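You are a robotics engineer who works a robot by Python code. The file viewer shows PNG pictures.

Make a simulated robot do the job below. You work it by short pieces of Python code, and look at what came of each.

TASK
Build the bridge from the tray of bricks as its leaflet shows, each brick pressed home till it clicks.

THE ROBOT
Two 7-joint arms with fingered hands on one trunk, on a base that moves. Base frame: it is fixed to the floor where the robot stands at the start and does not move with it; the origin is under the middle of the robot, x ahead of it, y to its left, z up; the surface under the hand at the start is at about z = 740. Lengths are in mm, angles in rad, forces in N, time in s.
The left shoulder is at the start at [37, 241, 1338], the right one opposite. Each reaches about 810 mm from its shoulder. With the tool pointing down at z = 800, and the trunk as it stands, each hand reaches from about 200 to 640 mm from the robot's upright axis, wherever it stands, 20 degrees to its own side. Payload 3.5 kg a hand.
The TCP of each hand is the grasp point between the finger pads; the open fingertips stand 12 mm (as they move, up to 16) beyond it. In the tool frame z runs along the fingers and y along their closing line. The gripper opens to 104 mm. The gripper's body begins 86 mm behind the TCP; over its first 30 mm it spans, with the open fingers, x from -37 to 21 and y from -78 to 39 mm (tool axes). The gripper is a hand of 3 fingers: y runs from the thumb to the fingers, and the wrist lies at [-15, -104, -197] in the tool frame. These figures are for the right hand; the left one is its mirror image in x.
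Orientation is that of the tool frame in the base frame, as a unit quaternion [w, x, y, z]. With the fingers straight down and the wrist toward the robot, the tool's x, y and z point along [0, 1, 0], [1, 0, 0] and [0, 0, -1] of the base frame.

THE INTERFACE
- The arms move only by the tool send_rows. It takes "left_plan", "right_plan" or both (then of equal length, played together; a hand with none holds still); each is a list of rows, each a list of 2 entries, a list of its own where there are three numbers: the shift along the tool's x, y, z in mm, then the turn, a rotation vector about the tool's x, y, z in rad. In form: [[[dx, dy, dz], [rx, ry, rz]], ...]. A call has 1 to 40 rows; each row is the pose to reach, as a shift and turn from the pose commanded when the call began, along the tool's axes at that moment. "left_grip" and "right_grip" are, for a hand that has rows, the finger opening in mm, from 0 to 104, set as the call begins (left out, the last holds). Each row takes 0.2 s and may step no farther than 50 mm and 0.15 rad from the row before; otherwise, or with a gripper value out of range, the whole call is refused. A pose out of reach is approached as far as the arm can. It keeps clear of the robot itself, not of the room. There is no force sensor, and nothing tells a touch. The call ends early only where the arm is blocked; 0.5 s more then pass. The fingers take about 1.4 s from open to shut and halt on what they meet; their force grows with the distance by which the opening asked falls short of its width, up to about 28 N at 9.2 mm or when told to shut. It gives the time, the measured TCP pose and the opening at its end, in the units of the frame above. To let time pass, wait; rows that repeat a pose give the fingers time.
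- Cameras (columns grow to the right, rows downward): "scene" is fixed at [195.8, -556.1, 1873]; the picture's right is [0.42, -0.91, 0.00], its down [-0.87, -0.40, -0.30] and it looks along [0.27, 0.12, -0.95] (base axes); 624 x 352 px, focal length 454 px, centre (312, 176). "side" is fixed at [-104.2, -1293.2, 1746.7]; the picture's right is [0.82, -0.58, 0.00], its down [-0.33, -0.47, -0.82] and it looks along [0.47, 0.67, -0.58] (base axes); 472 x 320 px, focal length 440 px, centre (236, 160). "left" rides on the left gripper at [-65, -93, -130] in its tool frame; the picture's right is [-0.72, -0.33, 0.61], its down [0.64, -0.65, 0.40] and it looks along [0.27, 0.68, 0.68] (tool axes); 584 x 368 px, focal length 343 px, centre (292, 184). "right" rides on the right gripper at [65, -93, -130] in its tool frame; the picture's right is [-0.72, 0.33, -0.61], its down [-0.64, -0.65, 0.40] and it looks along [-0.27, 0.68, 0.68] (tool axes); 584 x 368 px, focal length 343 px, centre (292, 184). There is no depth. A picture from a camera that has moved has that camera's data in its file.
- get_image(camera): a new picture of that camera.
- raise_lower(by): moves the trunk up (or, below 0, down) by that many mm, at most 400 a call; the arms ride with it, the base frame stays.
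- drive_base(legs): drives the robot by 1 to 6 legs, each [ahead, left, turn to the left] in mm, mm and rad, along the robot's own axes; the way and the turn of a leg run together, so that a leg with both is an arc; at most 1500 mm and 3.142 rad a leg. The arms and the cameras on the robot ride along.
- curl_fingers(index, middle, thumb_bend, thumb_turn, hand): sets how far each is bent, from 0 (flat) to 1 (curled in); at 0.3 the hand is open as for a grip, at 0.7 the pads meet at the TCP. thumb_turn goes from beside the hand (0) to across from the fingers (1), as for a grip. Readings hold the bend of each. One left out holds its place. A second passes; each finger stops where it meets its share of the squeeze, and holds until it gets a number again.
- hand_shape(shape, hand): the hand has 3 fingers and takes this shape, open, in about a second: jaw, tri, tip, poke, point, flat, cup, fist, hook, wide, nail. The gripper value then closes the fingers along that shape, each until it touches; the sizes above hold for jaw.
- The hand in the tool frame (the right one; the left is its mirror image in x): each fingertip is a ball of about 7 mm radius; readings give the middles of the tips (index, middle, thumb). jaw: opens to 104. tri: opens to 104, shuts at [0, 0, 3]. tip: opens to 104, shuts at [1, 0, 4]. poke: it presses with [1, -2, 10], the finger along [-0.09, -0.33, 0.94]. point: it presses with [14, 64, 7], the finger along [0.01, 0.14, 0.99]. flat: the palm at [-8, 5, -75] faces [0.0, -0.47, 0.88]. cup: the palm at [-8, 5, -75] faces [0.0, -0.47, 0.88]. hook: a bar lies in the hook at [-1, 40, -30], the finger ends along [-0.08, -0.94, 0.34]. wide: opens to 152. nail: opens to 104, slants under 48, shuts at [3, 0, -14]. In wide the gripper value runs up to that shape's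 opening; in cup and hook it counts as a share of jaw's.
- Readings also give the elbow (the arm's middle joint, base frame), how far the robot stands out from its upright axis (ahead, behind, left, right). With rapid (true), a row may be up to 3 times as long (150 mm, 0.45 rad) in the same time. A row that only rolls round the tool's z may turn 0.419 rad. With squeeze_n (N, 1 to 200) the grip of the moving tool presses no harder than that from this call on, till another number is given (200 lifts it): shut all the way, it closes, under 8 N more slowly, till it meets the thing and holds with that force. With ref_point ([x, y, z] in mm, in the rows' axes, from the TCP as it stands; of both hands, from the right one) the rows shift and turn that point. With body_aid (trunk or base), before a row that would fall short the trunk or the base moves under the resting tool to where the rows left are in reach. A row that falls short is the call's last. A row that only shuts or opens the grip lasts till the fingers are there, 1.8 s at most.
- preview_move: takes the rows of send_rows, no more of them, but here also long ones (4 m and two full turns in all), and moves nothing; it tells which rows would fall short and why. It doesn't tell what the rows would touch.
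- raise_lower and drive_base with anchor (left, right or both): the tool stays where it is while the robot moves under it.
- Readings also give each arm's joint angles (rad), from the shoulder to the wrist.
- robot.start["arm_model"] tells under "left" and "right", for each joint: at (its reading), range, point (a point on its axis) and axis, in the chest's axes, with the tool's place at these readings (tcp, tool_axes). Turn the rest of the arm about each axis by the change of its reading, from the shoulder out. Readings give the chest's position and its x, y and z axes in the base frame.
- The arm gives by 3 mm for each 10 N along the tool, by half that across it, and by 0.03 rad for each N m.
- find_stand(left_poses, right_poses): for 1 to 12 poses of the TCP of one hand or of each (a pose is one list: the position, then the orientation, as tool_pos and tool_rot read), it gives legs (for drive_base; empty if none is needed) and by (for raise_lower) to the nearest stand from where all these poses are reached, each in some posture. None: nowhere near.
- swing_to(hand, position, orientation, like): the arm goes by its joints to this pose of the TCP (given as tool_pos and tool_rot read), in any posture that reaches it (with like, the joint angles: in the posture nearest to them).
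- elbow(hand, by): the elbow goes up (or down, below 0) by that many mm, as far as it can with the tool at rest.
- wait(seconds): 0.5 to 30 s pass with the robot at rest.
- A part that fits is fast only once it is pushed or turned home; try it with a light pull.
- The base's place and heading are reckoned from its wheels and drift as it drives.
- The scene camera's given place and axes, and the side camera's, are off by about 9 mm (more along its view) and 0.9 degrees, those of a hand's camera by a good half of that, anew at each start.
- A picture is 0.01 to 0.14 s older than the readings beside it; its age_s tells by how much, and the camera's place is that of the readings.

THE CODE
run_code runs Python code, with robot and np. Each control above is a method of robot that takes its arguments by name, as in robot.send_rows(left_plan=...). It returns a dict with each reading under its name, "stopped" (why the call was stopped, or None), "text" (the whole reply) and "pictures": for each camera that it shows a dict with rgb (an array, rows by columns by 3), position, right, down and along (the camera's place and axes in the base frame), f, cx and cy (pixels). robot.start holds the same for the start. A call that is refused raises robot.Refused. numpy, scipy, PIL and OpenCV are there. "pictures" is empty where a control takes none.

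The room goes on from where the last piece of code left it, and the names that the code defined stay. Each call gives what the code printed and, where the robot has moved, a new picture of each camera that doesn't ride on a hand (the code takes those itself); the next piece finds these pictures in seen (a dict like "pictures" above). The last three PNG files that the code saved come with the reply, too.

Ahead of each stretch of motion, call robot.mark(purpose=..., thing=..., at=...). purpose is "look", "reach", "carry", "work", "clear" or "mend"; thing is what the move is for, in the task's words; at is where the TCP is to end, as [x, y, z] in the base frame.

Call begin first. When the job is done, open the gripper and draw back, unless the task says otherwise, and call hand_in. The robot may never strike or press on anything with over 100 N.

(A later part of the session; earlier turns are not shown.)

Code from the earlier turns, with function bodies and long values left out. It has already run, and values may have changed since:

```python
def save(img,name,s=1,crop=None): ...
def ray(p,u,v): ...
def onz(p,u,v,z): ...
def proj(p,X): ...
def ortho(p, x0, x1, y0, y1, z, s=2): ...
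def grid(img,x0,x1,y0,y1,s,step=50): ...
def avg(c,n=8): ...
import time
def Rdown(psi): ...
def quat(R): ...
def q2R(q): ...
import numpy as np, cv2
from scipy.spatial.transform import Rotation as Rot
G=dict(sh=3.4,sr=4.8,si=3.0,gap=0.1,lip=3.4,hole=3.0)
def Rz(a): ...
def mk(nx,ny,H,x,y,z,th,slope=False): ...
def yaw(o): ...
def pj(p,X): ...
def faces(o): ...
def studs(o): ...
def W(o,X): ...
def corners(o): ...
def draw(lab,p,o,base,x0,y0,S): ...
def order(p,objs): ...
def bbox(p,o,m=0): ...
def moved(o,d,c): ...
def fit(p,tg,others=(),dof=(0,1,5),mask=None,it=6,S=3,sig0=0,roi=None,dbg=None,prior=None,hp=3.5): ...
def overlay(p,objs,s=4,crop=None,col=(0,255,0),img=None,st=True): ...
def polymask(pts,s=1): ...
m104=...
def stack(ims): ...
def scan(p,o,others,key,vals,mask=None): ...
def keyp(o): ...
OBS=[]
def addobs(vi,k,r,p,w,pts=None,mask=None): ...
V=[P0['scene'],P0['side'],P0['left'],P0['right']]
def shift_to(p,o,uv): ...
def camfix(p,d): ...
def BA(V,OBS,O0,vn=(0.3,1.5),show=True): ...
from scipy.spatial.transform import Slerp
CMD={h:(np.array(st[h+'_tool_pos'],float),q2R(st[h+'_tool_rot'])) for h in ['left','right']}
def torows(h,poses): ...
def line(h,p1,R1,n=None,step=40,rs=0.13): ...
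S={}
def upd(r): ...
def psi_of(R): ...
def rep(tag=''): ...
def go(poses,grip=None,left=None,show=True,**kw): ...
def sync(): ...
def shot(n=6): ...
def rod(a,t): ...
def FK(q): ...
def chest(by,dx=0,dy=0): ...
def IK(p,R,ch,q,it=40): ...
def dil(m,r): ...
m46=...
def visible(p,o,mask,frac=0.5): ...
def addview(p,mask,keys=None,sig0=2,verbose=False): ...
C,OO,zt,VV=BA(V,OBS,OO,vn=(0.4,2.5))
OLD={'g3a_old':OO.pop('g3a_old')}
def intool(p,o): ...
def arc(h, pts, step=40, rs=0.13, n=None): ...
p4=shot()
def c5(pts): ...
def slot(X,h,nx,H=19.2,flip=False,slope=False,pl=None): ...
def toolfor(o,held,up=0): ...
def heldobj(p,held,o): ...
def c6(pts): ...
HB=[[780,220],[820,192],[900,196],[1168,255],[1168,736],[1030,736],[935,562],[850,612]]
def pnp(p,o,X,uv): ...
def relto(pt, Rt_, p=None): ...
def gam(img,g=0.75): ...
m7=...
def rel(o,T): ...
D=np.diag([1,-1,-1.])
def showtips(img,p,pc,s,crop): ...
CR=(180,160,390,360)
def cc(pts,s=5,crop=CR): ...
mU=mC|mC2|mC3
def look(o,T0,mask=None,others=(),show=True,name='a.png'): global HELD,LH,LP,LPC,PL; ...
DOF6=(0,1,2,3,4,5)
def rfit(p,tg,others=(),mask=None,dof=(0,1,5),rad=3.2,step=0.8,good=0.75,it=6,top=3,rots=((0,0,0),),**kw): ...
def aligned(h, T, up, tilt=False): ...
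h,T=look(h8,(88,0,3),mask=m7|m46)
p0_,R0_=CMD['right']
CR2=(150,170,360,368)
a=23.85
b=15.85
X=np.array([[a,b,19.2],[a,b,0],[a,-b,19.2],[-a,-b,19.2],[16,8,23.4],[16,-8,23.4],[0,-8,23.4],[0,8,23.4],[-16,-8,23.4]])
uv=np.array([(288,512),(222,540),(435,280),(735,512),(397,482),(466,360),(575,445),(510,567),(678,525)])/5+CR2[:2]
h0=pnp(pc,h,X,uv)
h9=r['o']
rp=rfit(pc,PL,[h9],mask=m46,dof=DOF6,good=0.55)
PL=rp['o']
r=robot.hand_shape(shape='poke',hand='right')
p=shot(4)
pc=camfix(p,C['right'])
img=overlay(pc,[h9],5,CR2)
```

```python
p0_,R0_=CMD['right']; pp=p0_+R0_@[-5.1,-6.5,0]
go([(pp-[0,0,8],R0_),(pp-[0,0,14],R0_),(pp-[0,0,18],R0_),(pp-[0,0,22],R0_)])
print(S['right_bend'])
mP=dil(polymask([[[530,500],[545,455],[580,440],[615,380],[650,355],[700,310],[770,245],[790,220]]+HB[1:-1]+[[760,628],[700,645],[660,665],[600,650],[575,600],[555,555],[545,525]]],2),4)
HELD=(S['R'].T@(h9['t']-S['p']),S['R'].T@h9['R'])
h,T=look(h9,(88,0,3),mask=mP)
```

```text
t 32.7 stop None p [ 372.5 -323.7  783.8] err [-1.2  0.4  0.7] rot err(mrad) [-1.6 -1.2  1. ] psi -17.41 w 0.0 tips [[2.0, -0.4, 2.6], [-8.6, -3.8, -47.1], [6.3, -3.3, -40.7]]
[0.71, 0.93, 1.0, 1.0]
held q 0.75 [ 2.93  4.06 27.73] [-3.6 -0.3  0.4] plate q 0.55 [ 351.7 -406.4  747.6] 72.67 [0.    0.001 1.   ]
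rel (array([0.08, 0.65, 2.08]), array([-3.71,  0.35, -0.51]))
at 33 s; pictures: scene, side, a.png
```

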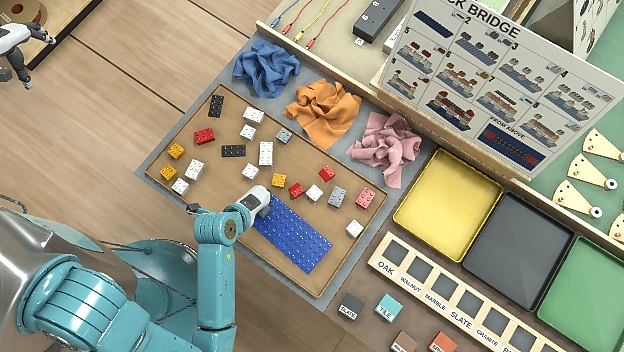

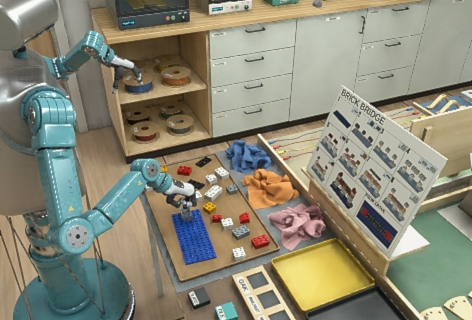

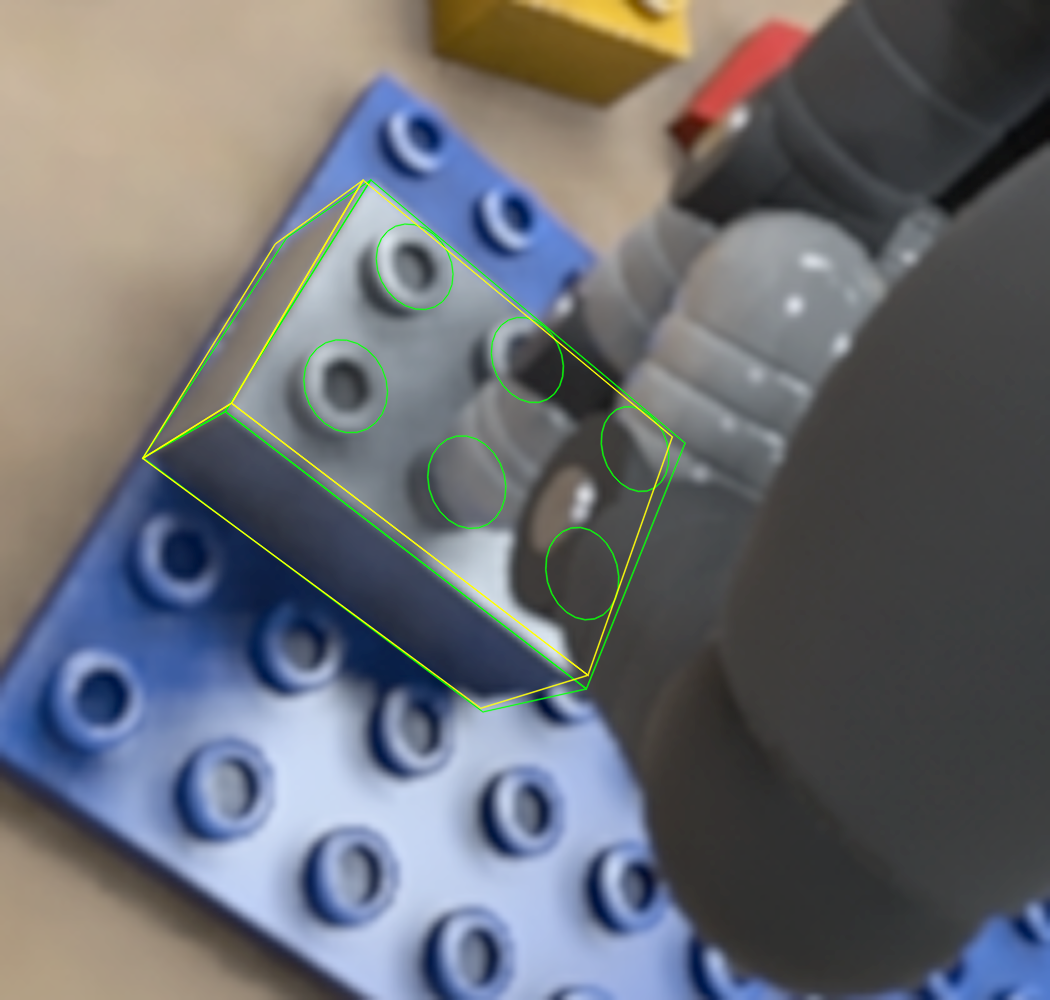

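```python
p0_,R0_=CMD['right']; pp=p0_+R0_@[0.5,6.5,0]
go([(p0_+R0_@[0,2,-3.5],R0_),(pp+[0,0,3],R0_),(pp-[0,0,3],R0_),(pp-[0,0,7.5],R0_)])
print(S['right_bend'])
mP=dil(polymask([cc([(440,480),(470,400),(530,330),(580,280),(660,205),(680,150),(800,50),(850,0)])+HB[1:-1]+[[760,690],[700,720],[660,715]]+cc([(640,770),(570,680),(555,620),(510,590),(510,530),(460,525)])],2),6)
HELD=(S['R'].T@(h['t']-S['p']),S['R'].T@h['R'])
h,T=look(h9,(88,0,3),mask=mP)
```

```text
t 33.8 stop None p [ 381.4 -325.   781.5] err [1.3 0.5 5.9] rot err(mrad) [-4.1 -8.   1. ] psi -17.41 w 0.0 tips [[2.3, -4.2, 1.8], [-8.6, -3.8, -47.1], [6.3, -3.3, -40.7]]
[0.72, 0.93, 1.0, 1.0]
held q 0.72 [ 1.35 -2.46 28.84] [-2.3  0.   0. ] plate q 0.65 [ 352.6 -406.6  746.1] 72.61 [0.002 0.001 1.   ]
rel (array([-0.18, -0.91, -0.09]), array([-2.87,  0.19, -0.01]))
at 34 s; pictures: scene, side, a.png
```

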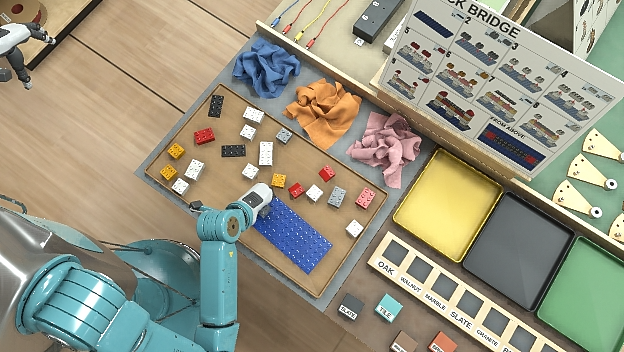

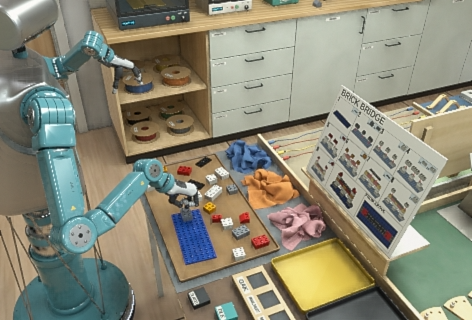

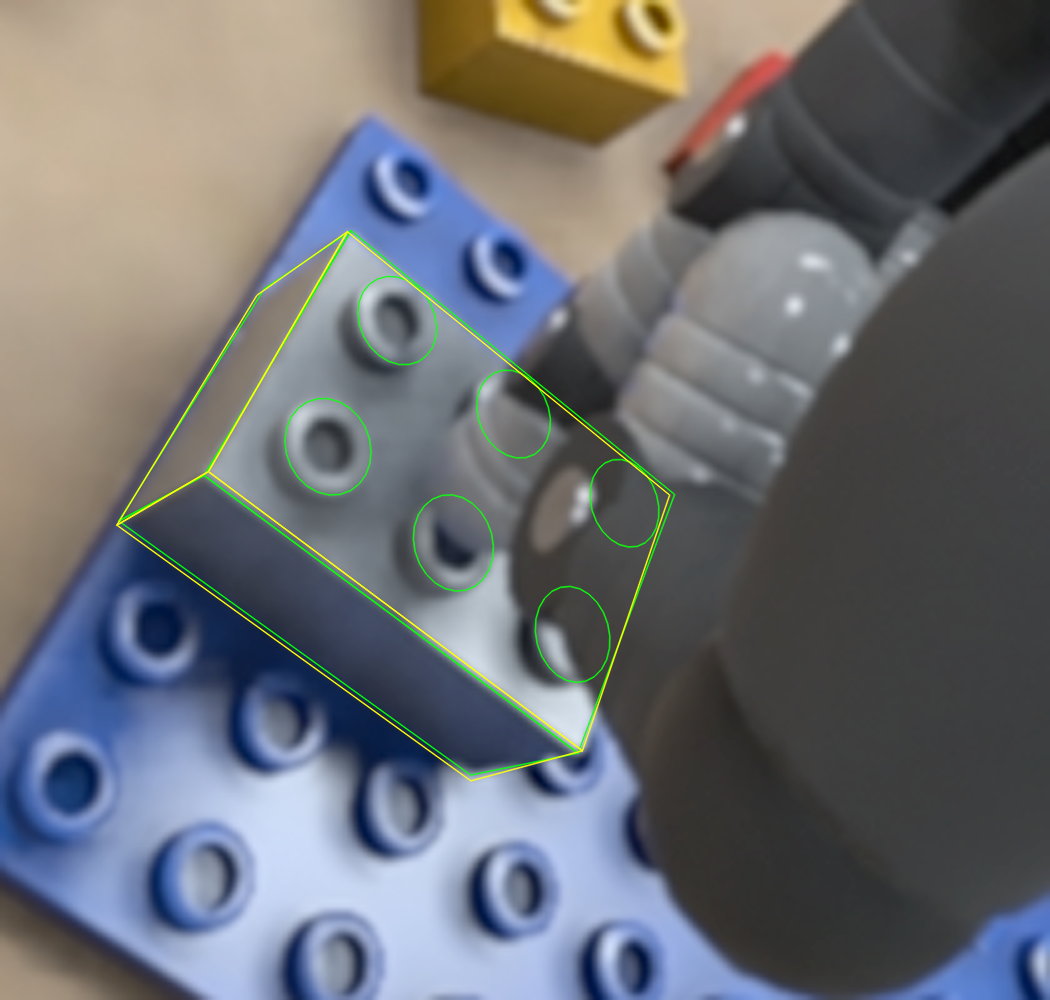

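```python
def seatq(T,mask,others=()):
    e=fit(LPC,T,[PL]+list(others),mask=mask,it=0); r=fit(LPC,T,[PL]+list(others),mask=mask,it=4,dof=(0,1,2))
    print('as seated q',round(e['q'],3),'shift only',round(r['q'],3),rel(r['o'],T)[0])
seatq(T,mP)
p0_,R0_=CMD['right']
go([(p0_+R0_@[0,1.5,2.5],R0_),(p0_+R0_@[0,2.5,5],R0_)])
print(S['right_bend'])
HELD=(S['R'].T@(h['t']-S['p']),S['R'].T@h['R'])
h,T=look(h9,(88,0,3),mask=mP); seatq(T,mP)
```

```text
as seated q 0.569 shift only 0.636 [0.32 1.06 0.94]
 t 35.0 stop None p [ 382.6 -327.3  780.4] err [ 0.2 -1.   9.8] rot err(mrad) [-2.9 -9.6  1. ] psi -17.41 w 0.0 tips [[2.7, -5.1, 0.5], [-8.6, -3.8, -47.1], [6.1, -4.0, -41.2]]
[0.72, 0.93, 1.0, 1.0]
held q 0.74 [ 4.23 -4.92 26.89] [ 0.  -0.3  0.1] plate q 0.64 [ 352.6 -405.3  747.5] 72.66 [-0.001  0.005  1.   ]
rel (array([-0.32, -0.74, -0.43]), array([-0.84,  0.3 , -0.12]))
as seated q 0.717 shift only 0.728 [-0.29 -0.54 -0.76]
at 35 s; pictures: scene, side, a.png
```

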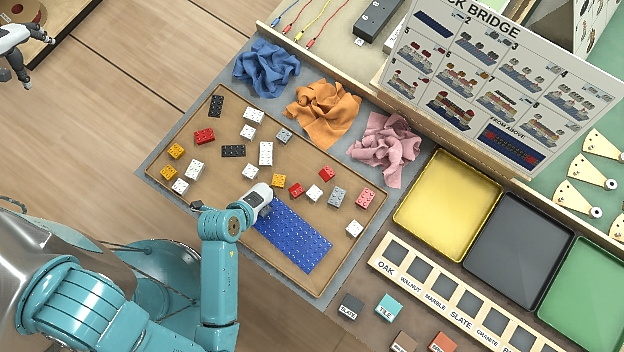

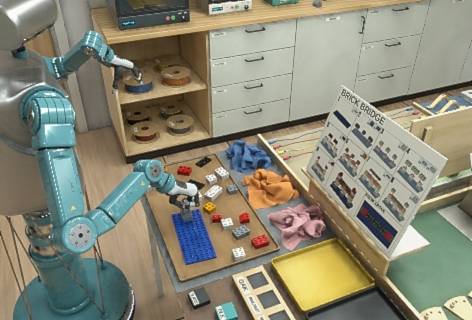

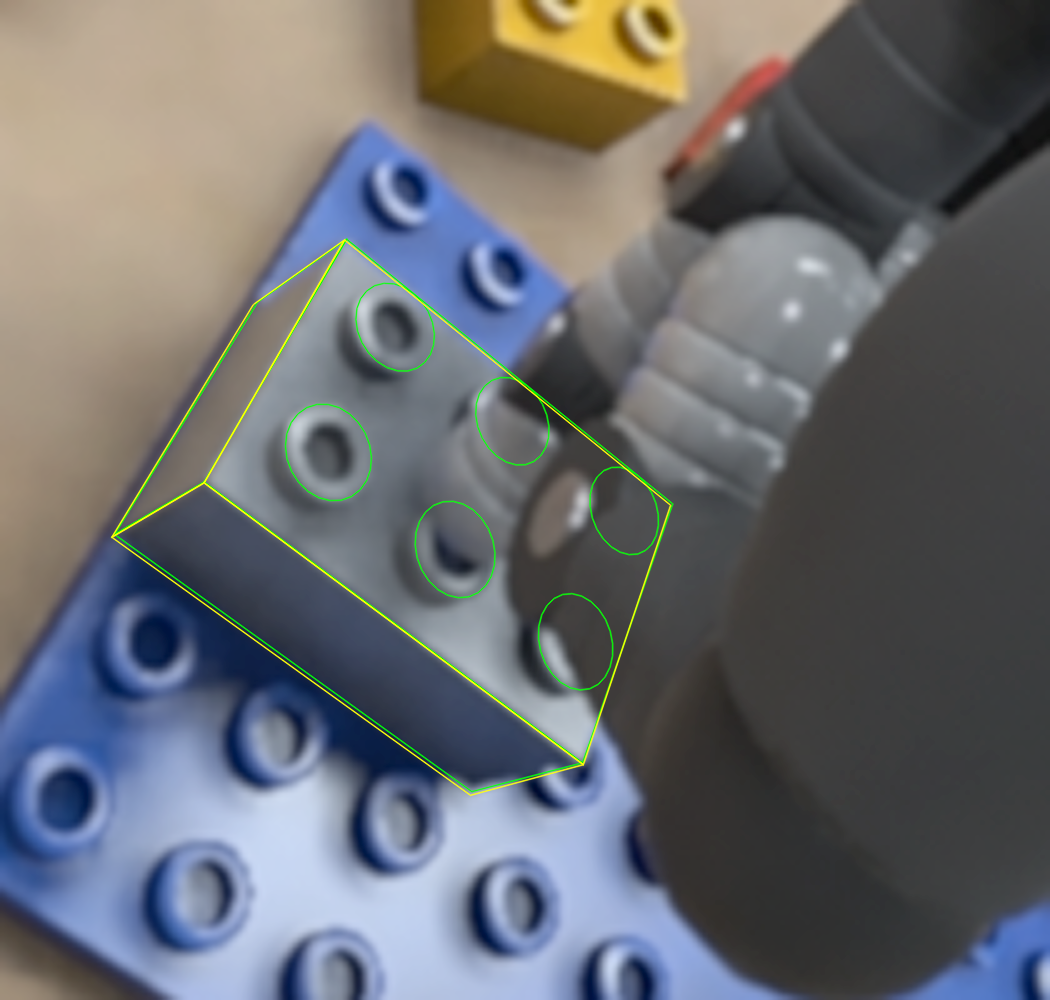

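```python
p0_,R0_=CMD['right']
robot.mark(purpose='clear',thing='grey 2x3 brick',at=(p0_+[0,0,36]).tolist())
go([(p0_+R0_@[0,-1,-12],R0_),(p0_+R0_@[0,-2,-36],R0_)])
r=robot.hand_shape(shape='jaw',hand='right'); upd(r); rep()
HELD=(S['R'].T@(h['t']-S['p']),S['R'].T@h['R'])
h,T=look(h9,(88,0,3),mask=m104); seatq(T,m104)
pA=LP
OO['g3a_old']=OLD['g3a_old']
_=addview(pA,m104,keys=['w2b','w4','g2','y2c','k4b','sL'],sig0=1,verbose=True)
_=addview(p4,m46,keys=['w4','g2'],sig0=0,verbose=True)
C,OO,zt,VV=BA(V,OBS,OO,vn=(0.45,2.0))
ALLO=dict(OO); 
for k in ['g3a_old','g3a','pl']: OO.pop(k)
```

```text
t 35.9 stop None p [ 379.2 -323.7  806.9] err [-1.3  2.   0.3] rot err(mrad) [0. 0. 1.] psi -17.41 w 0.0 tips [[0.7, 5.2, 5.2], [-8.6, -3.8, -47.1], [5.9, -2.7, -41.2]]
 t 36.8 stop None p [ 379.3 -323.8  806.7] err [-1.2  1.9  0.1] rot err(mrad) [-1.2  1.6  1. ] psi -17.41 w 95.0 tips [[4.3, 54.1, 3.9], [-10.5, 51.6, 4.1], [0.3, -55.7, 3.0]]
held q 0.24 [ 2.51  6.   55.65] [0.6 0.6 1.5] plate q 0.21 [ 356.1 -405.6  745.8] 70.78 [-0.003 -0.009  1.   ]
rel (array([-0.57, -0.86, -0.84]), array([ 1.22, -0.65,  0.36]))
as seated q 0.221 shift only 0.256 [-1.31 -2.39 -2.87]
7 w2b [-0.6  1.   0.4  0.   0.  -0. ] 0.94
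7 w4 [-1.7  1.6  1.   0.   0.   0.1] 0.92
7 g2 [-1.4  1.5  1.   0.   0.   0. ] 0.69
7 y2c [ 0.4  0.6 -1.2  0.   0.  -0.1] 0.85
7 k4b [ 0.6  1.1 -1.1  0.   0.  -0.1] 0.7
8 w4 [-0.7  0.  -0.1  0.   0.   0. ] 0.9
8 g2 [-1.1  0.4  0.3  0.   0.   0. ] 0.88
scene [-5.5  1.7 -8.  -3.   0.5 22.6] [5.8 5.  3.  4.6 5.1 4.2]
side [ 0.  0.  0. -0.  0. -0.] [ 6.  6. 10.  9.  9.  9.]
left [-1.8  2.8  3.7 -2.9 -3.9  4. ] [2.5 3.  2.8 4.8 4.9 4.7]
right [-0.1 -0.9 -2.6  0.2 -2.   7.4] [0.6 0.7 2.2 2.3 2.  2.6]
zt [747.6    6.78] [1.53 0.36]
0 scene 0.22 [-0.02  0.01 -0.01 -0.14  0.03  0.42]
2 left 0.3 [-0.03  0.05  0.03 -0.41 -0.51  0.51]
3 right 0.16 [ 0.19  0.48 -0.37  0.05  1.08 -1.08]
4 right 0.08 [-0.36 -0.16 -0.2   0.58 -1.81  1.2 ]
5 right 0.12 [ 0.01 -0.04  0.1   0.25 -0.82  0.26]
6 right 0.05 [-0.21  0.11  0.16 -0.06 -0.54 -0.45]
7 right 0.21 [ 0.56 -0.01  0.06 -1.33  0.96 -0.27]
8 right 0.1 [-0.07 -0.3   0.15  0.36  0.54  1.2 ]
at 37 s; pictures: scene, side, a.png
```

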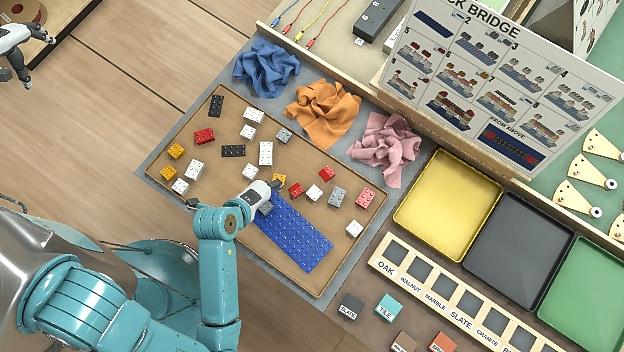

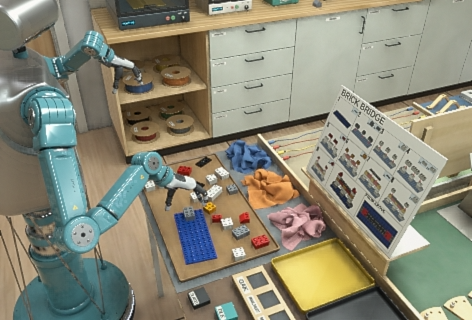

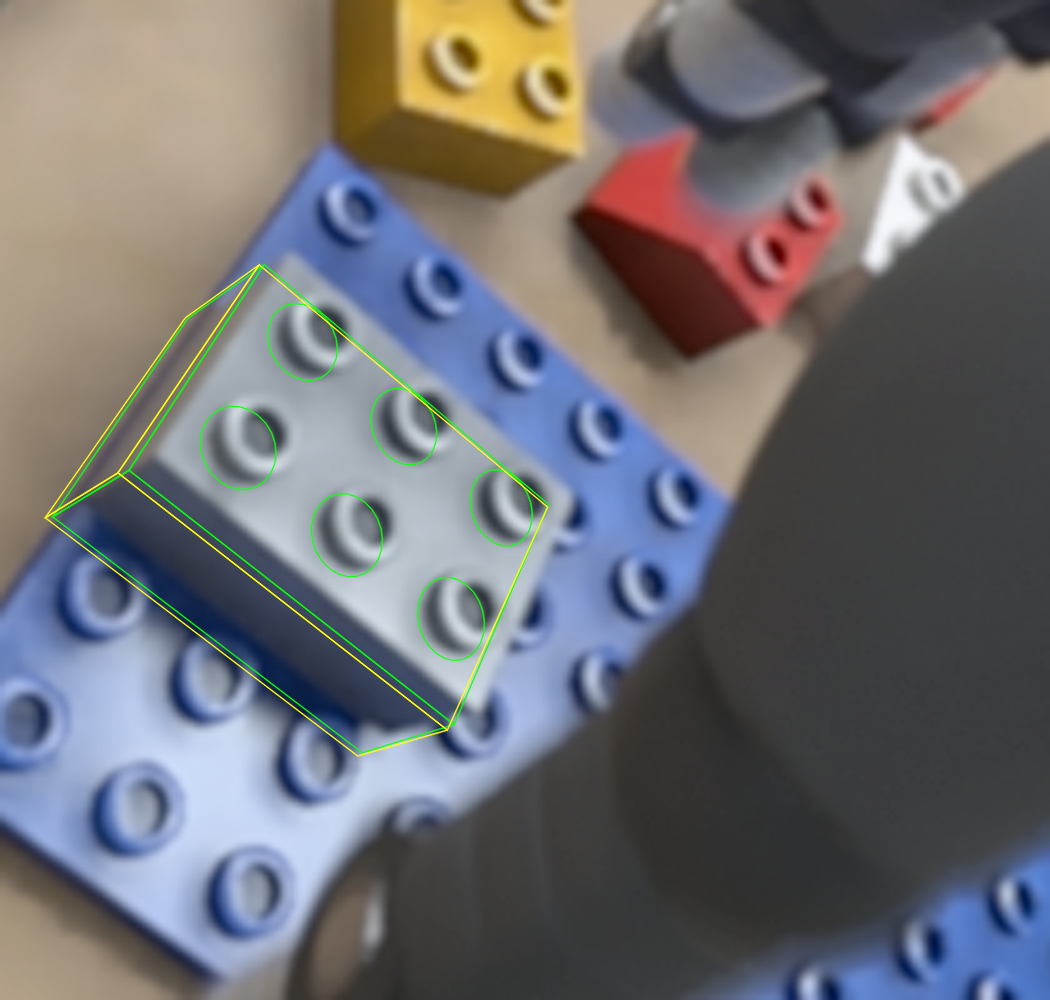

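```python
def exposed(objs):
    out=[]
    for o in objs:
        for s in W(o,studs(o)):
            cov=False
            for q in objs:
                if q is o: continue
                l=q['R'].T@(s-q['t'])
                if abs(l[2])<2 and abs(l[0])<q['nx']*8 and abs(l[1])<q['ny']*8: cov=True;break
            if not cov: out.append(s+o['R'][:,2]*G['sh'])
    return np.array(out)
def occluded(p,X,objs):
    occ=np.zeros(len(X),bool)
    for q in objs:
        c=q['R'].T@(p['position']-q['t']); L=(X-q['t'])@q['R']; d=c-L; d[np.abs(d)<1e-6]=1e-6
        lo=np.array([-q['nx']*8,-q['ny']*8,0]); hi=np.array([q['nx']*8,q['ny']*8,q['H']])
        t1=(lo-L)/d; t2=(hi-L)/d; tn=np.minimum(t1,t2).max(1); tf=np.maximum(t1,t2).min(1)
        occ|=(tn<tf)&(tf>0)&(tn<1)
    return occ
def hough(p,objs,others=(),mask=None,rad=7,yaws=np.arange(-6,6.1,0.5),res=0.33):
    X=exposed(objs); X=X[(X-p['position'])@p['along']>40]; uv=pj(p,X)
    ok=(uv[:,0]>4)&(uv[:,0]<580)&(uv[:,1]>4)&(uv[:,1]<364)
    if mask is not None: ok[ok]&=mask[uv[ok,1].astype(int),uv[ok,0].astype(int)]==0
    X=X[ok]; X=X[~occluded(p,X,list(objs)+list(others))]
    if len(X)<2: return objs,0,None
    c=X.mean(0); m=rad+8+np.linalg.norm(X[:,:2]-c[:2],axis=1).max()*np.radians(np.abs(yaws).max())
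    lev=np.round((X[:,2]-objs[0]['t'][2])/3.2).astype(int); n=int(rad/res); sc=np.zeros((len(yaws),2*n+1,2*n+1))
    k=np.arange(-18,19)*res; KX,KY=np.meshgrid(k,k,indexing='ij'); rr=np.hypot(KX,KY)+1e-6
    ring=np.exp(-((rr-2.9)/0.4)**2)/2.9+np.exp(-((rr-4.6)/0.4)**2)/4.6; ring/=ring.sum(); Kc=(ring*(KX**2-KY**2)/rr**2).astype(np.float32); Ks=(ring*2*KX*KY/rr**2).astype(np.float32)
    for l in np.unique(lev):
        Y=X[lev==l]; lo=Y[:,:2].min(0)-m-1; hi=Y[:,:2].max(0)+m+1
        gx,gy=np.meshgrid(np.arange(lo[0],hi[0],res),np.arange(lo[1],hi[1],res),indexing='ij')
        uv=(pj(p,np.stack([gx,gy,np.full(gx.shape,Y[:,2].mean())],-1))-0.5).astype(np.float32)
        im=cv2.remap(p['rgb'].astype(np.float32),uv[...,0],uv[...,1],cv2.INTER_CUBIC); im=np.sqrt(np.maximum(im,0)+8)*16
        mm=cv2.remap((1-mask if mask is not None else np.ones((368,584))).astype(np.float32),uv[...,0],uv[...,1],cv2.INTER_LINEAR)
        a,b=np.gradient(im,axis=(0,1)); A=(a*a-b*b).sum(-1); B=(2*a*b).sum(-1); E=(a*a+b*b).sum(-1); nrm=mm/(E+0.5*cv2.GaussianBlur(E,(0,0),6)+6)
        Hh=cv2.filter2D((A*nrm).astype(np.float32),-1,Kc)+cv2.filter2D((B*nrm).astype(np.float32),-1,Ks)
        for i,y in enumerate(yaws):
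            Z=np.round((((Y-c)@Rz(y).T+c)[:,:2]-lo)/res).astype(int)
            for u,v in Z: sc[i]+=Hh[u-n:u+n+1,v-n:v+n+1]
    i,u,v=np.unravel_index(sc.argmax(),sc.shape); d=np.array([(u-n)*res,(v-n)*res,0,0,0,np.radians(yaws[i])*20])
    return [moved(o,d,c) for o in objs],sc.max()/len(X),(round(d[0],1),round(d[1],1),float(yaws[i]),len(X))
BUILT=[(88,0,3)]
def struct(pl=None): 
    pl=pl or PL; return [pl]+[slot(*s,pl=pl) for s in BUILT]
def track(pc,mask,others=(),rad=7):
    global PL
    pl=dict(PL); pl['R']=Rz(yaw(PL)); pl['t']=np.r_[PL['t'][:2],ZPL]
    ob,sc,d=hough(pc,struct(pl),others,mask,rad=rad)
    r=fit(pc,ob,others,mask=mask,dof=DOF6,it=7,prior=[3,3,1.5,0.12,0.12,1]); PL=r['o']
    print('plate hough',round(sc,2),d,'q',round(r['q'],2),PL['t'].round(1),round(yaw(PL),2),PL['R'][2].round(3))
    return r
ZPL=747.3
PL=mk(14,6,6.4,352.6,-405.5,ZPL,72.6)
pA=shot(); pc=camfix(pA,C['right']); BUILT=[]; t0=time.time()
track(pc,m104,others=[slot(88,0,3,pl=PL)]); print(time.time()-t0)
T=slot(88,0,3,pl=PL); r=fit(pc,T,[PL],mask=m104,dof=DOF6,it=6); print(r['q'],rel(r['o'],T)); LPC=pc; seatq(T,m104)
BUILT=[(88,0,3)]
save(gam(overlay(pc,struct()[1:],4,CR)),'a.png')
```

```text
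plate hough 0.3 (np.float64(6.9), np.float64(-3.3), -2.0, 12) q 0.45 [ 357.6 -407.9  748. ] 70.6 [0.    0.006 1.   ]
4.281862020492554
0.8321634099890282 (array([-0.15, -0.09, -0.26]), array([ 0.1 ,  0.28, -0.12]))
as seated q 0.829 shift only 0.833 [ 0.04  0.02 -0.03]
at 39 s; pictures: a.png
```

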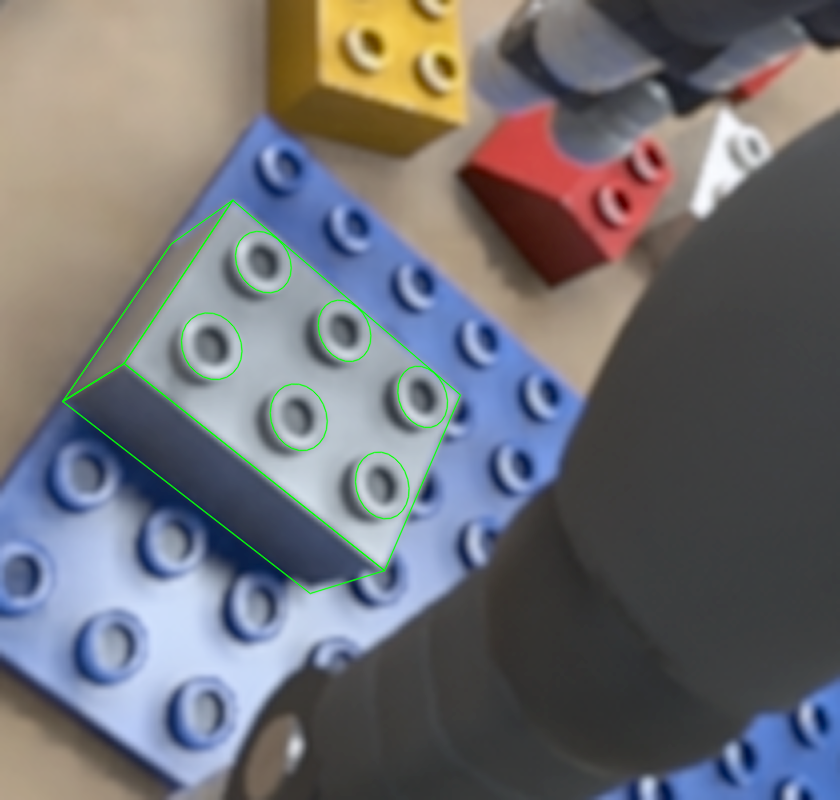

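```python
def clear(k,psi,w=42,dx=0,dy=0,O_=None):
    O_=O_ or OO; R=Rdown(psi); c=O_[k]['t']+R[:,0]*dx+R[:,1]*dy; res={}
    for nm,x,y,r in [('i',6,w/2+7.5,7.5),('m',-11,w/2+7.5,7.5),('t',0,-w/2-8,8.5),('i',6,w/2+12,8),('m',-11,w/2+12,8),('t',0,-w/2-12,9)]:
        X=c+R[:,0]*x+R[:,1]*y
        for j,o in O_.items():
            if j==k: continue
            l=np.abs(o['R'].T@(X-o['t']))[:2]-[o['nx']*8,o['ny']*8]; d=np.linalg.norm(np.maximum(l,0))+min(l.max(),0)-r
            if d<6: res[nm+':'+j]=round(float(min(d,res.get(nm+':'+j,99))),1)
    return res
for k in OO:
    a=yaw(OO[k])-90; al=[a,a-180,a+180] if OO[k]['nx']!=2 else [a,a-90,a+90,a-180]
    print(k,OO[k]['t'][:2].round(0),{round(x):clear(k,x) for x in al if -125<x<110})
k='g3b'; psi=yaw(OO[k])-90
for dx,dy in [(0,0),(4,1),(6,1.5)]: print(dx,dy,clear(k,psi,40,dx,dy))
Rg=Rdown(psi); tgt=OO[k]['t']+[0,0,48]+Rg[:,0]*4+Rg[:,1]*1
p0_,R0_=CMD['right']
path=arc('right',[(p0_+[10,-10,14],Rdown(-24)),((p0_+tgt)/2+[0,0,22],Rdown(-58)),(tgt+[0,0,8],Rdown(psi+4)),(tgt,Rg)])
print(len(path),robot.preview_move(right_plan=torows('right',path))['text'])
```

```text
g2 [ 580. -297.] {-12: {'t:w4': 1.2}, -102: {}, 78: {}}
g3b [ 481. -490.] {-93: {'t:w2c': -2.5}, 87: {'i:w2c': -4.9}}
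k4a [590. -87.] {-74: {}, 106: {}}
k4b [ 492. -190.] {26: {'m:w2a': 2.4}}
r3a [ 496. -102.] {43: {}}
r3b [ 507. -558.] {-101: {}, 79: {}}
sL [ 458. -386.] {-31: {'m:w2c': -0.8}, -121: {'i:w2c': 1.0, 't:y2c': -0.3}, 59: {'i:y2c': -3.4, 't:w2c': 6.0}}
sR [ 532. -443.] {61: {'t:g3b': 1.1}, -29: {}, -119: {'m:g3b': 0.8}}
w2a [ 551. -206.] {-93: {'m:w4': 2.4}, -3: {'i:w3a': -5.7, 'm:w3a': -4.3, 't:k4b': -7.6}}
w2b [ 454. -258.] {-8: {'i:w4': 2.7, 'm:w4': -12.0}, -98: {}, 82: {}}
w2c [ 467. -433.] {-18: {'i:sR': 5.5}, -108: {'i:g3b': -1.7, 't:sL': 0.2}, 72: {'i:sL': -4.6, 't:g3b': -0.9}}
w2d [ 422. -562.] {-18: {}, -108: {}, 72: {}}
w2e [ 347. -110.] {-10: {'i:w3b': -11.3, 'm:w3b': -8.2}, -100: {'t:y2b': -6.7}, 80: {'i:y2b': -4.7, 'm:y2b': -7.4}}
w3a [ 602. -198.] {2: {'t:w2a': -7.0}}
w3b [ 401. -122.] {-90: {}, 90: {}}
w4 [ 515. -275.] {-68: {}}
y2a [428. -54.] {-17: {'t:y2b': 3.4}, -107: {}, 73: {}}
y2b [369. -64.] {-19: {'i:y2a': -0.0}, -109: {'i:w2e': -8.1, 'm:w2e': -5.4}, 71: {'t:w2e': -8.1}}
y2c [ 461. -336.] {11: {}, -79: {'i:sL': 1.2, 'm:sL': -10.4}, 101: {'t:sL': -3.9}}
0 0 {'t:w2c': -2.0}
4 1 {'t:w2c': 2.0}
6 1.5 {'t:w2c': 4.0}
12 every row is in reach
right fingertips at the last pose, as now bent (base frame): [[488.0, -545.0, 792.0], [471.0, -549.0, 792.0], [488.0, -430.0, 795.0]]
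at 41 s; pictures: scene, side
```

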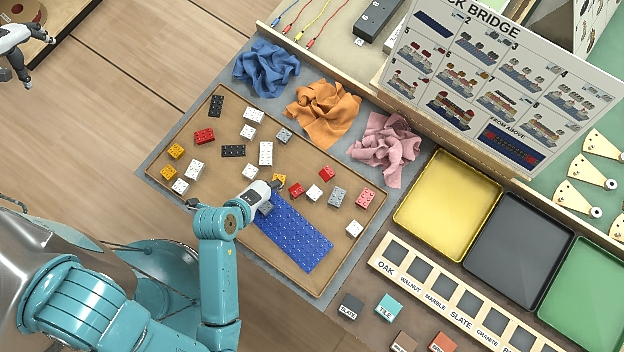

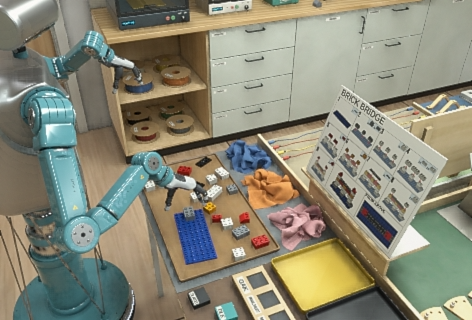

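```python
robot.mark(purpose='reach',thing='grey 2x3 brick',at=(tgt-[0,0,30]).tolist())
go(path,grip=42)
pB=shot(); pc=camfix(pB,C['right']); print(pB['sd'])
m42=m46|m7
out={}
for j in OO:
    if visible(pc,OO[j],m42)>0.6:
        ob,sc,d=hough(pc,[OO[j]],[],m42,rad=7); r=fit(pc,ob,[OO[i] for i in OO if i!=j],mask=m42,dof=(0,1,2,5),it=7); out[j]=r
        print(j,round(sc,2),d,round(r['q'],2),(r['o']['t']-OO[j]['t']).round(1),round(yaw(r['o'])-yaw(OO[j]),1))
save(gam(overlay(pc,[r['o'] for r in out.values()],2)),'a.png')
```

```text
t 44.3 stop None p [ 485.2 -489.5  795.2] err [ 0.1  1.5 -0.4] rot err(mrad) [-6.   0.2 -3.4] psi -93.32 w 40.0 tips [[5.5, 27.3, 3.4], [-10.1, 28.2, 3.2], [0.4, -27.9, 3.6]]
4.0477469917973155
g3b 0.54 (np.float64(0.7), np.float64(2.0), 0.5, 4) 0.87 [ 0.3  1.8 -0.2] 0.6
r3b 0.43 (np.float64(0.3), np.float64(2.6), 0.0, 6) 0.79 [-0.1  1.3 -1.4] -0.1
sR 0.53 (np.float64(-1.3), np.float64(3.0), 0.5, 2) 0.61 [-1.5  2.8 -0. ] 0.5
at 44 s; pictures: scene, side, a.png
```

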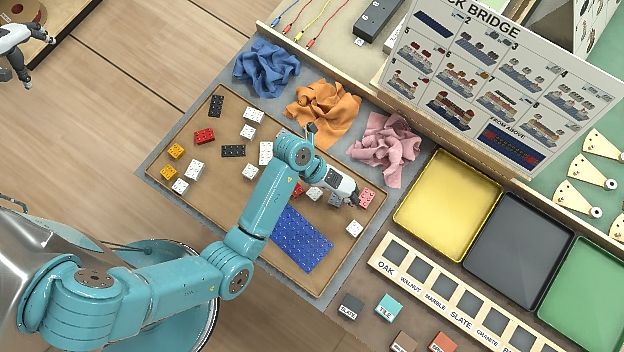

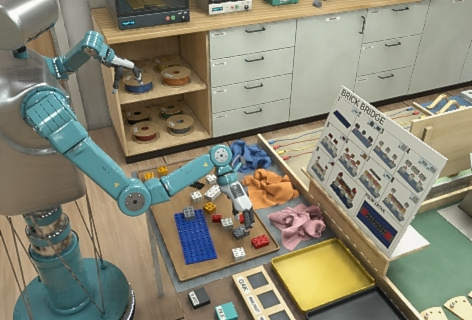

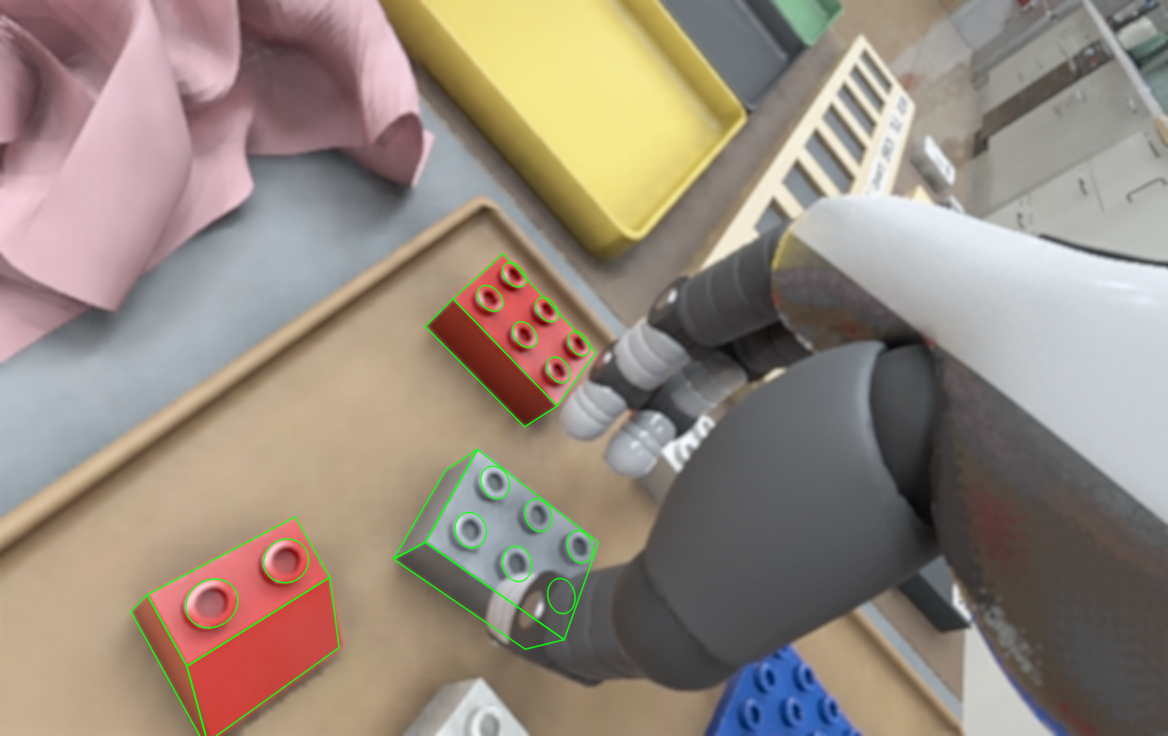

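```python
def addres(p,pc,out,mask):
    V.append(p)
    for j,r in out.items():
        if r['q']>0.55: addobs(len(V)-1,j,r,pc,1,mask=mask)
def reBA(show=False):
    global C,zt,ALLO,ZPL
    C,ALLO,zt,_=BA(V,OBS,ALLO,vn=(0.45,2.0),show=show); print('cam',C['right'].round(1),'zt',round(zt,2))
    for j in OO: OO[j]=ALLO[j]
    ZPL=zt
addres(pB,pc,out,m42); reBA(True)
def locate(k,p,mask):
    pc=camfix(p,C['right']); o=dict(OO[k]); o['t']=np.r_[o['t'][:2],zt]
    oth=[OO[i] for i in OO if i!=k]
    ob,sc,d=hough(pc,[o],oth,mask,rad=7); r=fit(pc,ob,oth,mask=mask,dof=(0,1,2,5),it=7,prior=[9,9,0.5,9])
    print(k,'hough',round(sc,2),d,'q',round(r['q'],2),r['o']['t'].round(1),round(yaw(r['o']),1)); return r['o']
def grasp(o,hx,hy,hz,psi=None,sq=10):
    # brings the brick's bottom centre to (hx,hy,hz) in the tool frame
    global HELD
    psi=psi_of(S['R'])+((yaw(o)-90-psi_of(S['R'])+45)%90-45) if psi is None else psi
    Rg=Rdown(psi); pt=o['t']-Rg@[hx,hy,hz]; p1_,R1_=relto(pt,Rg); R1_=Rdown(psi_of(R1_)); p0_,R0_=CMD['right']; dz=p0_[2]-p1_[2]
    go([(p1_+[0,0,dz*0.68],R1_),(p1_+[0,0,dz*0.3],R1_),(p1_+[0,0,dz*0.06],R1_),(p1_,R1_)])
    go([CMD['right']],grip=0,squeeze_n=sq)
    HELD=(np.array([hx,-3.,hz+0.5]),Rg.T@o['R'])
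g=locate('g3b',pB,m42)
grasp(g,-4,-1.5,17)
def inhand(o,mask,others=(),rad=6,yaws=np.arange(-10,10.1,1)):
    global HELD
    p=shot(); pc=camfix(p,C['right']); hh=heldobj(p,HELD,o)
    ob,sc,d=hough(pc,[hh],[],mask,rad=rad,yaws=yaws)
    r=rfit(pc,ob,list(others),mask=mask,dof=DOF6,it=8,rad=1.6,good=0.68); h=r['o']; HELD=intool(p,h)
    print('held hough',round(sc,2),d,'q',round(r['q'],2),HELD[0].round(2),np.degrees(Rot.from_matrix(HELD[1]@D).as_rotvec()).round(1),'sd',round(p['sd'],1))
    return p,pc,h
p,pc,h=inhand(g,mU); print(h['t'])
save(showtips(gam(overlay(pc,[h],4,CR)),p,pc,4,np.array(CR)),'a.png')
```

```text
scene [-5.4  1.5 -7.4 -2.7  0.1 23. ] [5.7 4.9 2.6 4.5 5.  4.2]
side [ 0. -0.  0.  0.  0.  0.] [ 6.  6. 10.  9.  9.  9.]
left [-2.2  2.7  4.1 -2.5 -4.2  4.5] [2.5 2.9 2.4 4.6 5.1 4.8]
right [-0.4 -1.7 -2.5 -0.2 -1.8  8.5] [0.6 0.7 1.2 2.3 1.9 2.5]
zt [747.69   6.73] [1.01 0.35]
0 scene 0.2 [-0.02  0.01 -0.01 -0.13  0.01  0.42]
2 left 0.31 [-0.04  0.05  0.04 -0.37 -0.53  0.56]
3 right 0.23 [ 0.26  0.55 -0.21  0.25  0.72 -1.53]
4 right 0.08 [-0.4  -0.1  -0.26  0.33 -2.26  0.87]
5 right 0.12 [-0.01  0.08  0.04  0.14 -1.33  0.04]
6 right 0.05 [-0.29  0.21  0.1  -0.3  -0.78 -0.74]
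7 right 0.21 [ 0.43  0.03  0.01 -1.33  0.79 -0.62]
8 right 0.1 [-0.14 -0.21  0.09  0.19  0.29  0.99]
9 right 0.14 [ 0.15 -0.74  0.15  0.48  1.85  2.14]
cam [-0.4 -1.7 -2.5 -0.2 -1.8  8.5] zt 747.69
g3b hough 0.54 (np.float64(0.3), np.float64(1.0), 0.5, 4) q 0.87 [ 482.  -488.5  747.5] -2.6
 t 45.4 stop None p [ 486.  -490.3  764.2] err [ 0.2  1.4 -0.7] rot err(mrad) [-4.   0.1  3.4] psi -92.18 w 40.0 tips [[5.5, 27.3, 3.4], [-10.1, 28.2, 3.2], [0.4, -27.9, 3.6]]
 t 46.7 stop None p [ 486.1 -491.   766.2] err [0.3 0.7 1.3] rot err(mrad) [-6.  -1.9  3.4] psi -92.18 w 21.1 tips [[5.5, 16.5, 3.2], [-10.3, 17.7, 3.6], [-0.5, -22.0, 3.4]]
held hough 0.47 (np.float64(-1.0), np.float64(-0.7), 0.0, 2) q 0.88 [-5.74 -1.49 18.62] [ 0.  -0.6 -0.4] sd 8.1
[ 480.4553044  -489.40495584  747.55933526]
at 47 s; pictures: scene, side, a.png
```

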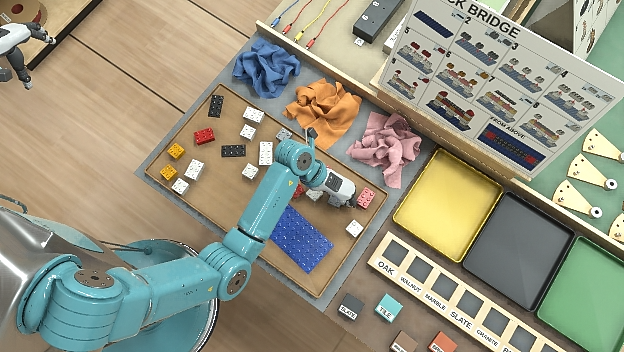

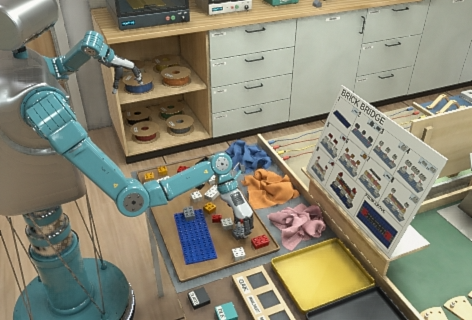

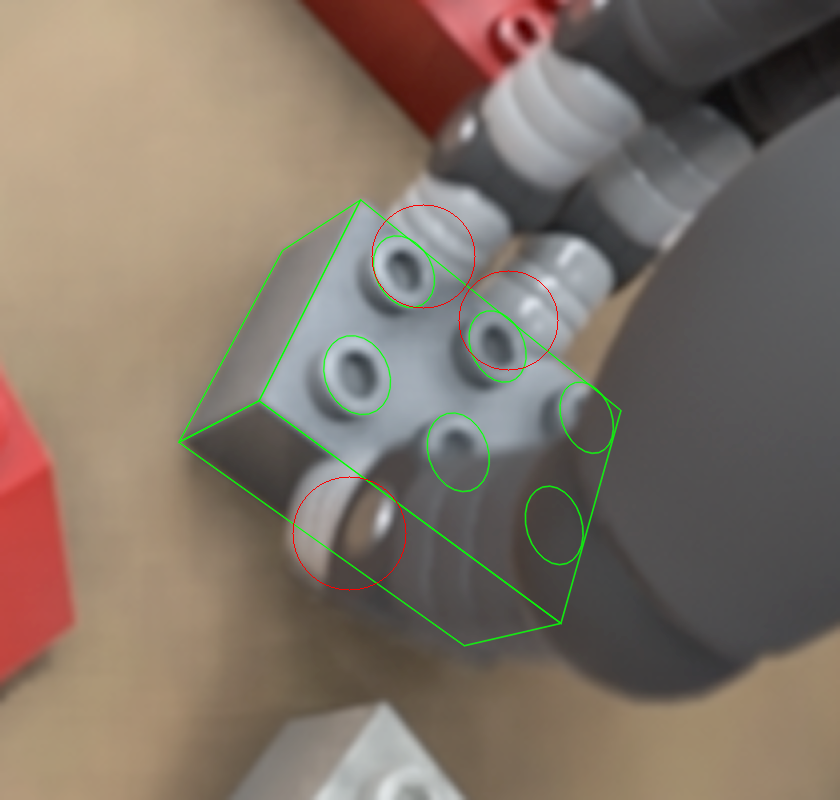

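```python
def lvl(o):
    q=dict(o); q['R']=Rz(yaw(o)); return q
def carry(T0,thing,up=10,zc=None,lift=26):
    T=lvl(slot(*T0)); a=np.degrees(Rot.from_matrix(HELD[1]@D).as_rotvec())
    hd=(HELD[0],Rot.from_rotvec([0,0,np.radians(a[2])]).as_matrix()@D) if abs(a[2])<90 else HELD
    pt,Rt_=toolfor(T,hd,up); Rt_=Rdown(psi_of(Rt_)); p0_,R0_=CMD['right']
    robot.mark(purpose='carry',thing=thing,at=(pt-[0,0,up]).tolist())
    zc=zc or max(pt[2]+14,p0_[2]+lift+10); sl=Slerp([0,1],Rot.from_matrix([R0_,Rt_])); dv=pt-p0_; dv[2]=0; L=np.linalg.norm(dv); u=dv/L
    w=[(p0_+u*2+[0,0,lift],sl(0.02).as_matrix()),(np.r_[(p0_+dv*0.45)[:2],zc],sl(0.55).as_matrix()),(np.r_[(pt-u*8)[:2],max(pt[2]+9,zc-8)],sl(0.98).as_matrix()),(pt,Rt_)]
    path=arc('right',w); pv=robot.preview_move(right_plan=torows('right',path))['text']
    if not pv.startswith('every row'): print(pv); raise Exception('reach')
    go(path)
def look(o,T0,mask=None,show=True,name='a.png',held=True,crop=CR):
    global LP,LPC,LH,HELD
    mask=mU if mask is None else mask
    if not held: T=slot(*T0); HELD=(S['R'].T@(T['t']+[0,0,1]-S['p']),S['R'].T@T['R'])
    if held:
        p,pc,h=inhand(o,mask,struct()); track(pc,mask,[h])
    else:
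        p=shot(); pc=camfix(p,C['right']); track(pc,mask,[slot(*T0)]); h=slot(*T0); h['t']=h['t']+[0,0,1]
    r=rfit(pc,h,struct(),mask=mask,dof=DOF6,it=5,rad=2.4,good=0.62); h=r['o']; HELD=intool(p,h)
    T=slot(*T0); print('q',round(r['q'],2),'rel',rel(h,T)); LP,LPC,LH=p,pc,h
    if show:
        img=overlay(pc,[h],4,crop); img=overlay(pc,[T],4,crop,col=(255,255,0),img=img,st=False); save(gam(img),name)
    return h,T
carry((-88,0,3),'grey 2x3 brick')
h,T=look(g,(-88,0,3))
save(gam(overlay(LPC,struct(),2)),'b.png')
```

```text
Traceback (most recent call last):
  File "code43", line 27, in <module>
    carry((-88,0,3),'grey 2x3 brick')
    ~~~~~^^^^^^^^^^^^^^^^^^^^^^^^^^^^
  File "code43", line 5, in carry
    T=lvl(slot(*T0)); a=np.degrees(Rot.from_matrix(HELD[1]@D).as_rotvec())
          ~~~~^^^^^
  File "code19", line 11, in slot
    pl=pl or OO['pl']; return dict(nx=nx,ny=2,H=H,slope=slope,R=pl['R']@(Rz(180) if flip else np.eye(3)),t=W(pl,[X,0,pl['H']+h]))
             ~~^^^^^^
KeyError: 'pl'
at 47 s; pictures: none, as the robot has not moved
```

```python
def slot(X,h,nx,H=19.2,flip=False,slope=False,pl=None):
    pl=pl or PL; return dict(nx=nx,ny=2,H=H,slope=slope,R=pl['R']@(Rz(180) if flip else np.eye(3)),t=W(pl,[X,0,pl['H']+h]))
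PL=lvl(PL); PL['t'][2]=zt
carry((-88,0,3),'grey 2x3 brick')
h,T=look(g,(-88,0,3))
save(gam(overlay(LPC,struct(),2)),'b.png')
```

```text
t 49.9 stop None p [ 330.8 -486.2  783.4] err [-0.9 -0.2  0.7] rot err(mrad) [-4.4 -0.7  4.7] psi -19.54 w 18.1 tips [[6.1, 15.9, 4.6], [-11.0, 17.1, 3.5], [0.5, -19.3, 2.5]]
held hough 0 None q 0.82 [-4.94 -2.86 18.91] [ 1.4 -0.5 -1.8] sd 3.2
plate hough 0.48 (np.float64(-1.0), np.float64(-0.7), 0.0, 52) q 0.73 [ 356.9 -408.7  747.2] 70.27 [-0.002  0.001  1.   ]
q 0.86 rel (array([ 0.94,  1.07, 10.56]), array([1.28, 0.81, 1.92]))
at 50 s; pictures: scene, side, a.png, b.png
```

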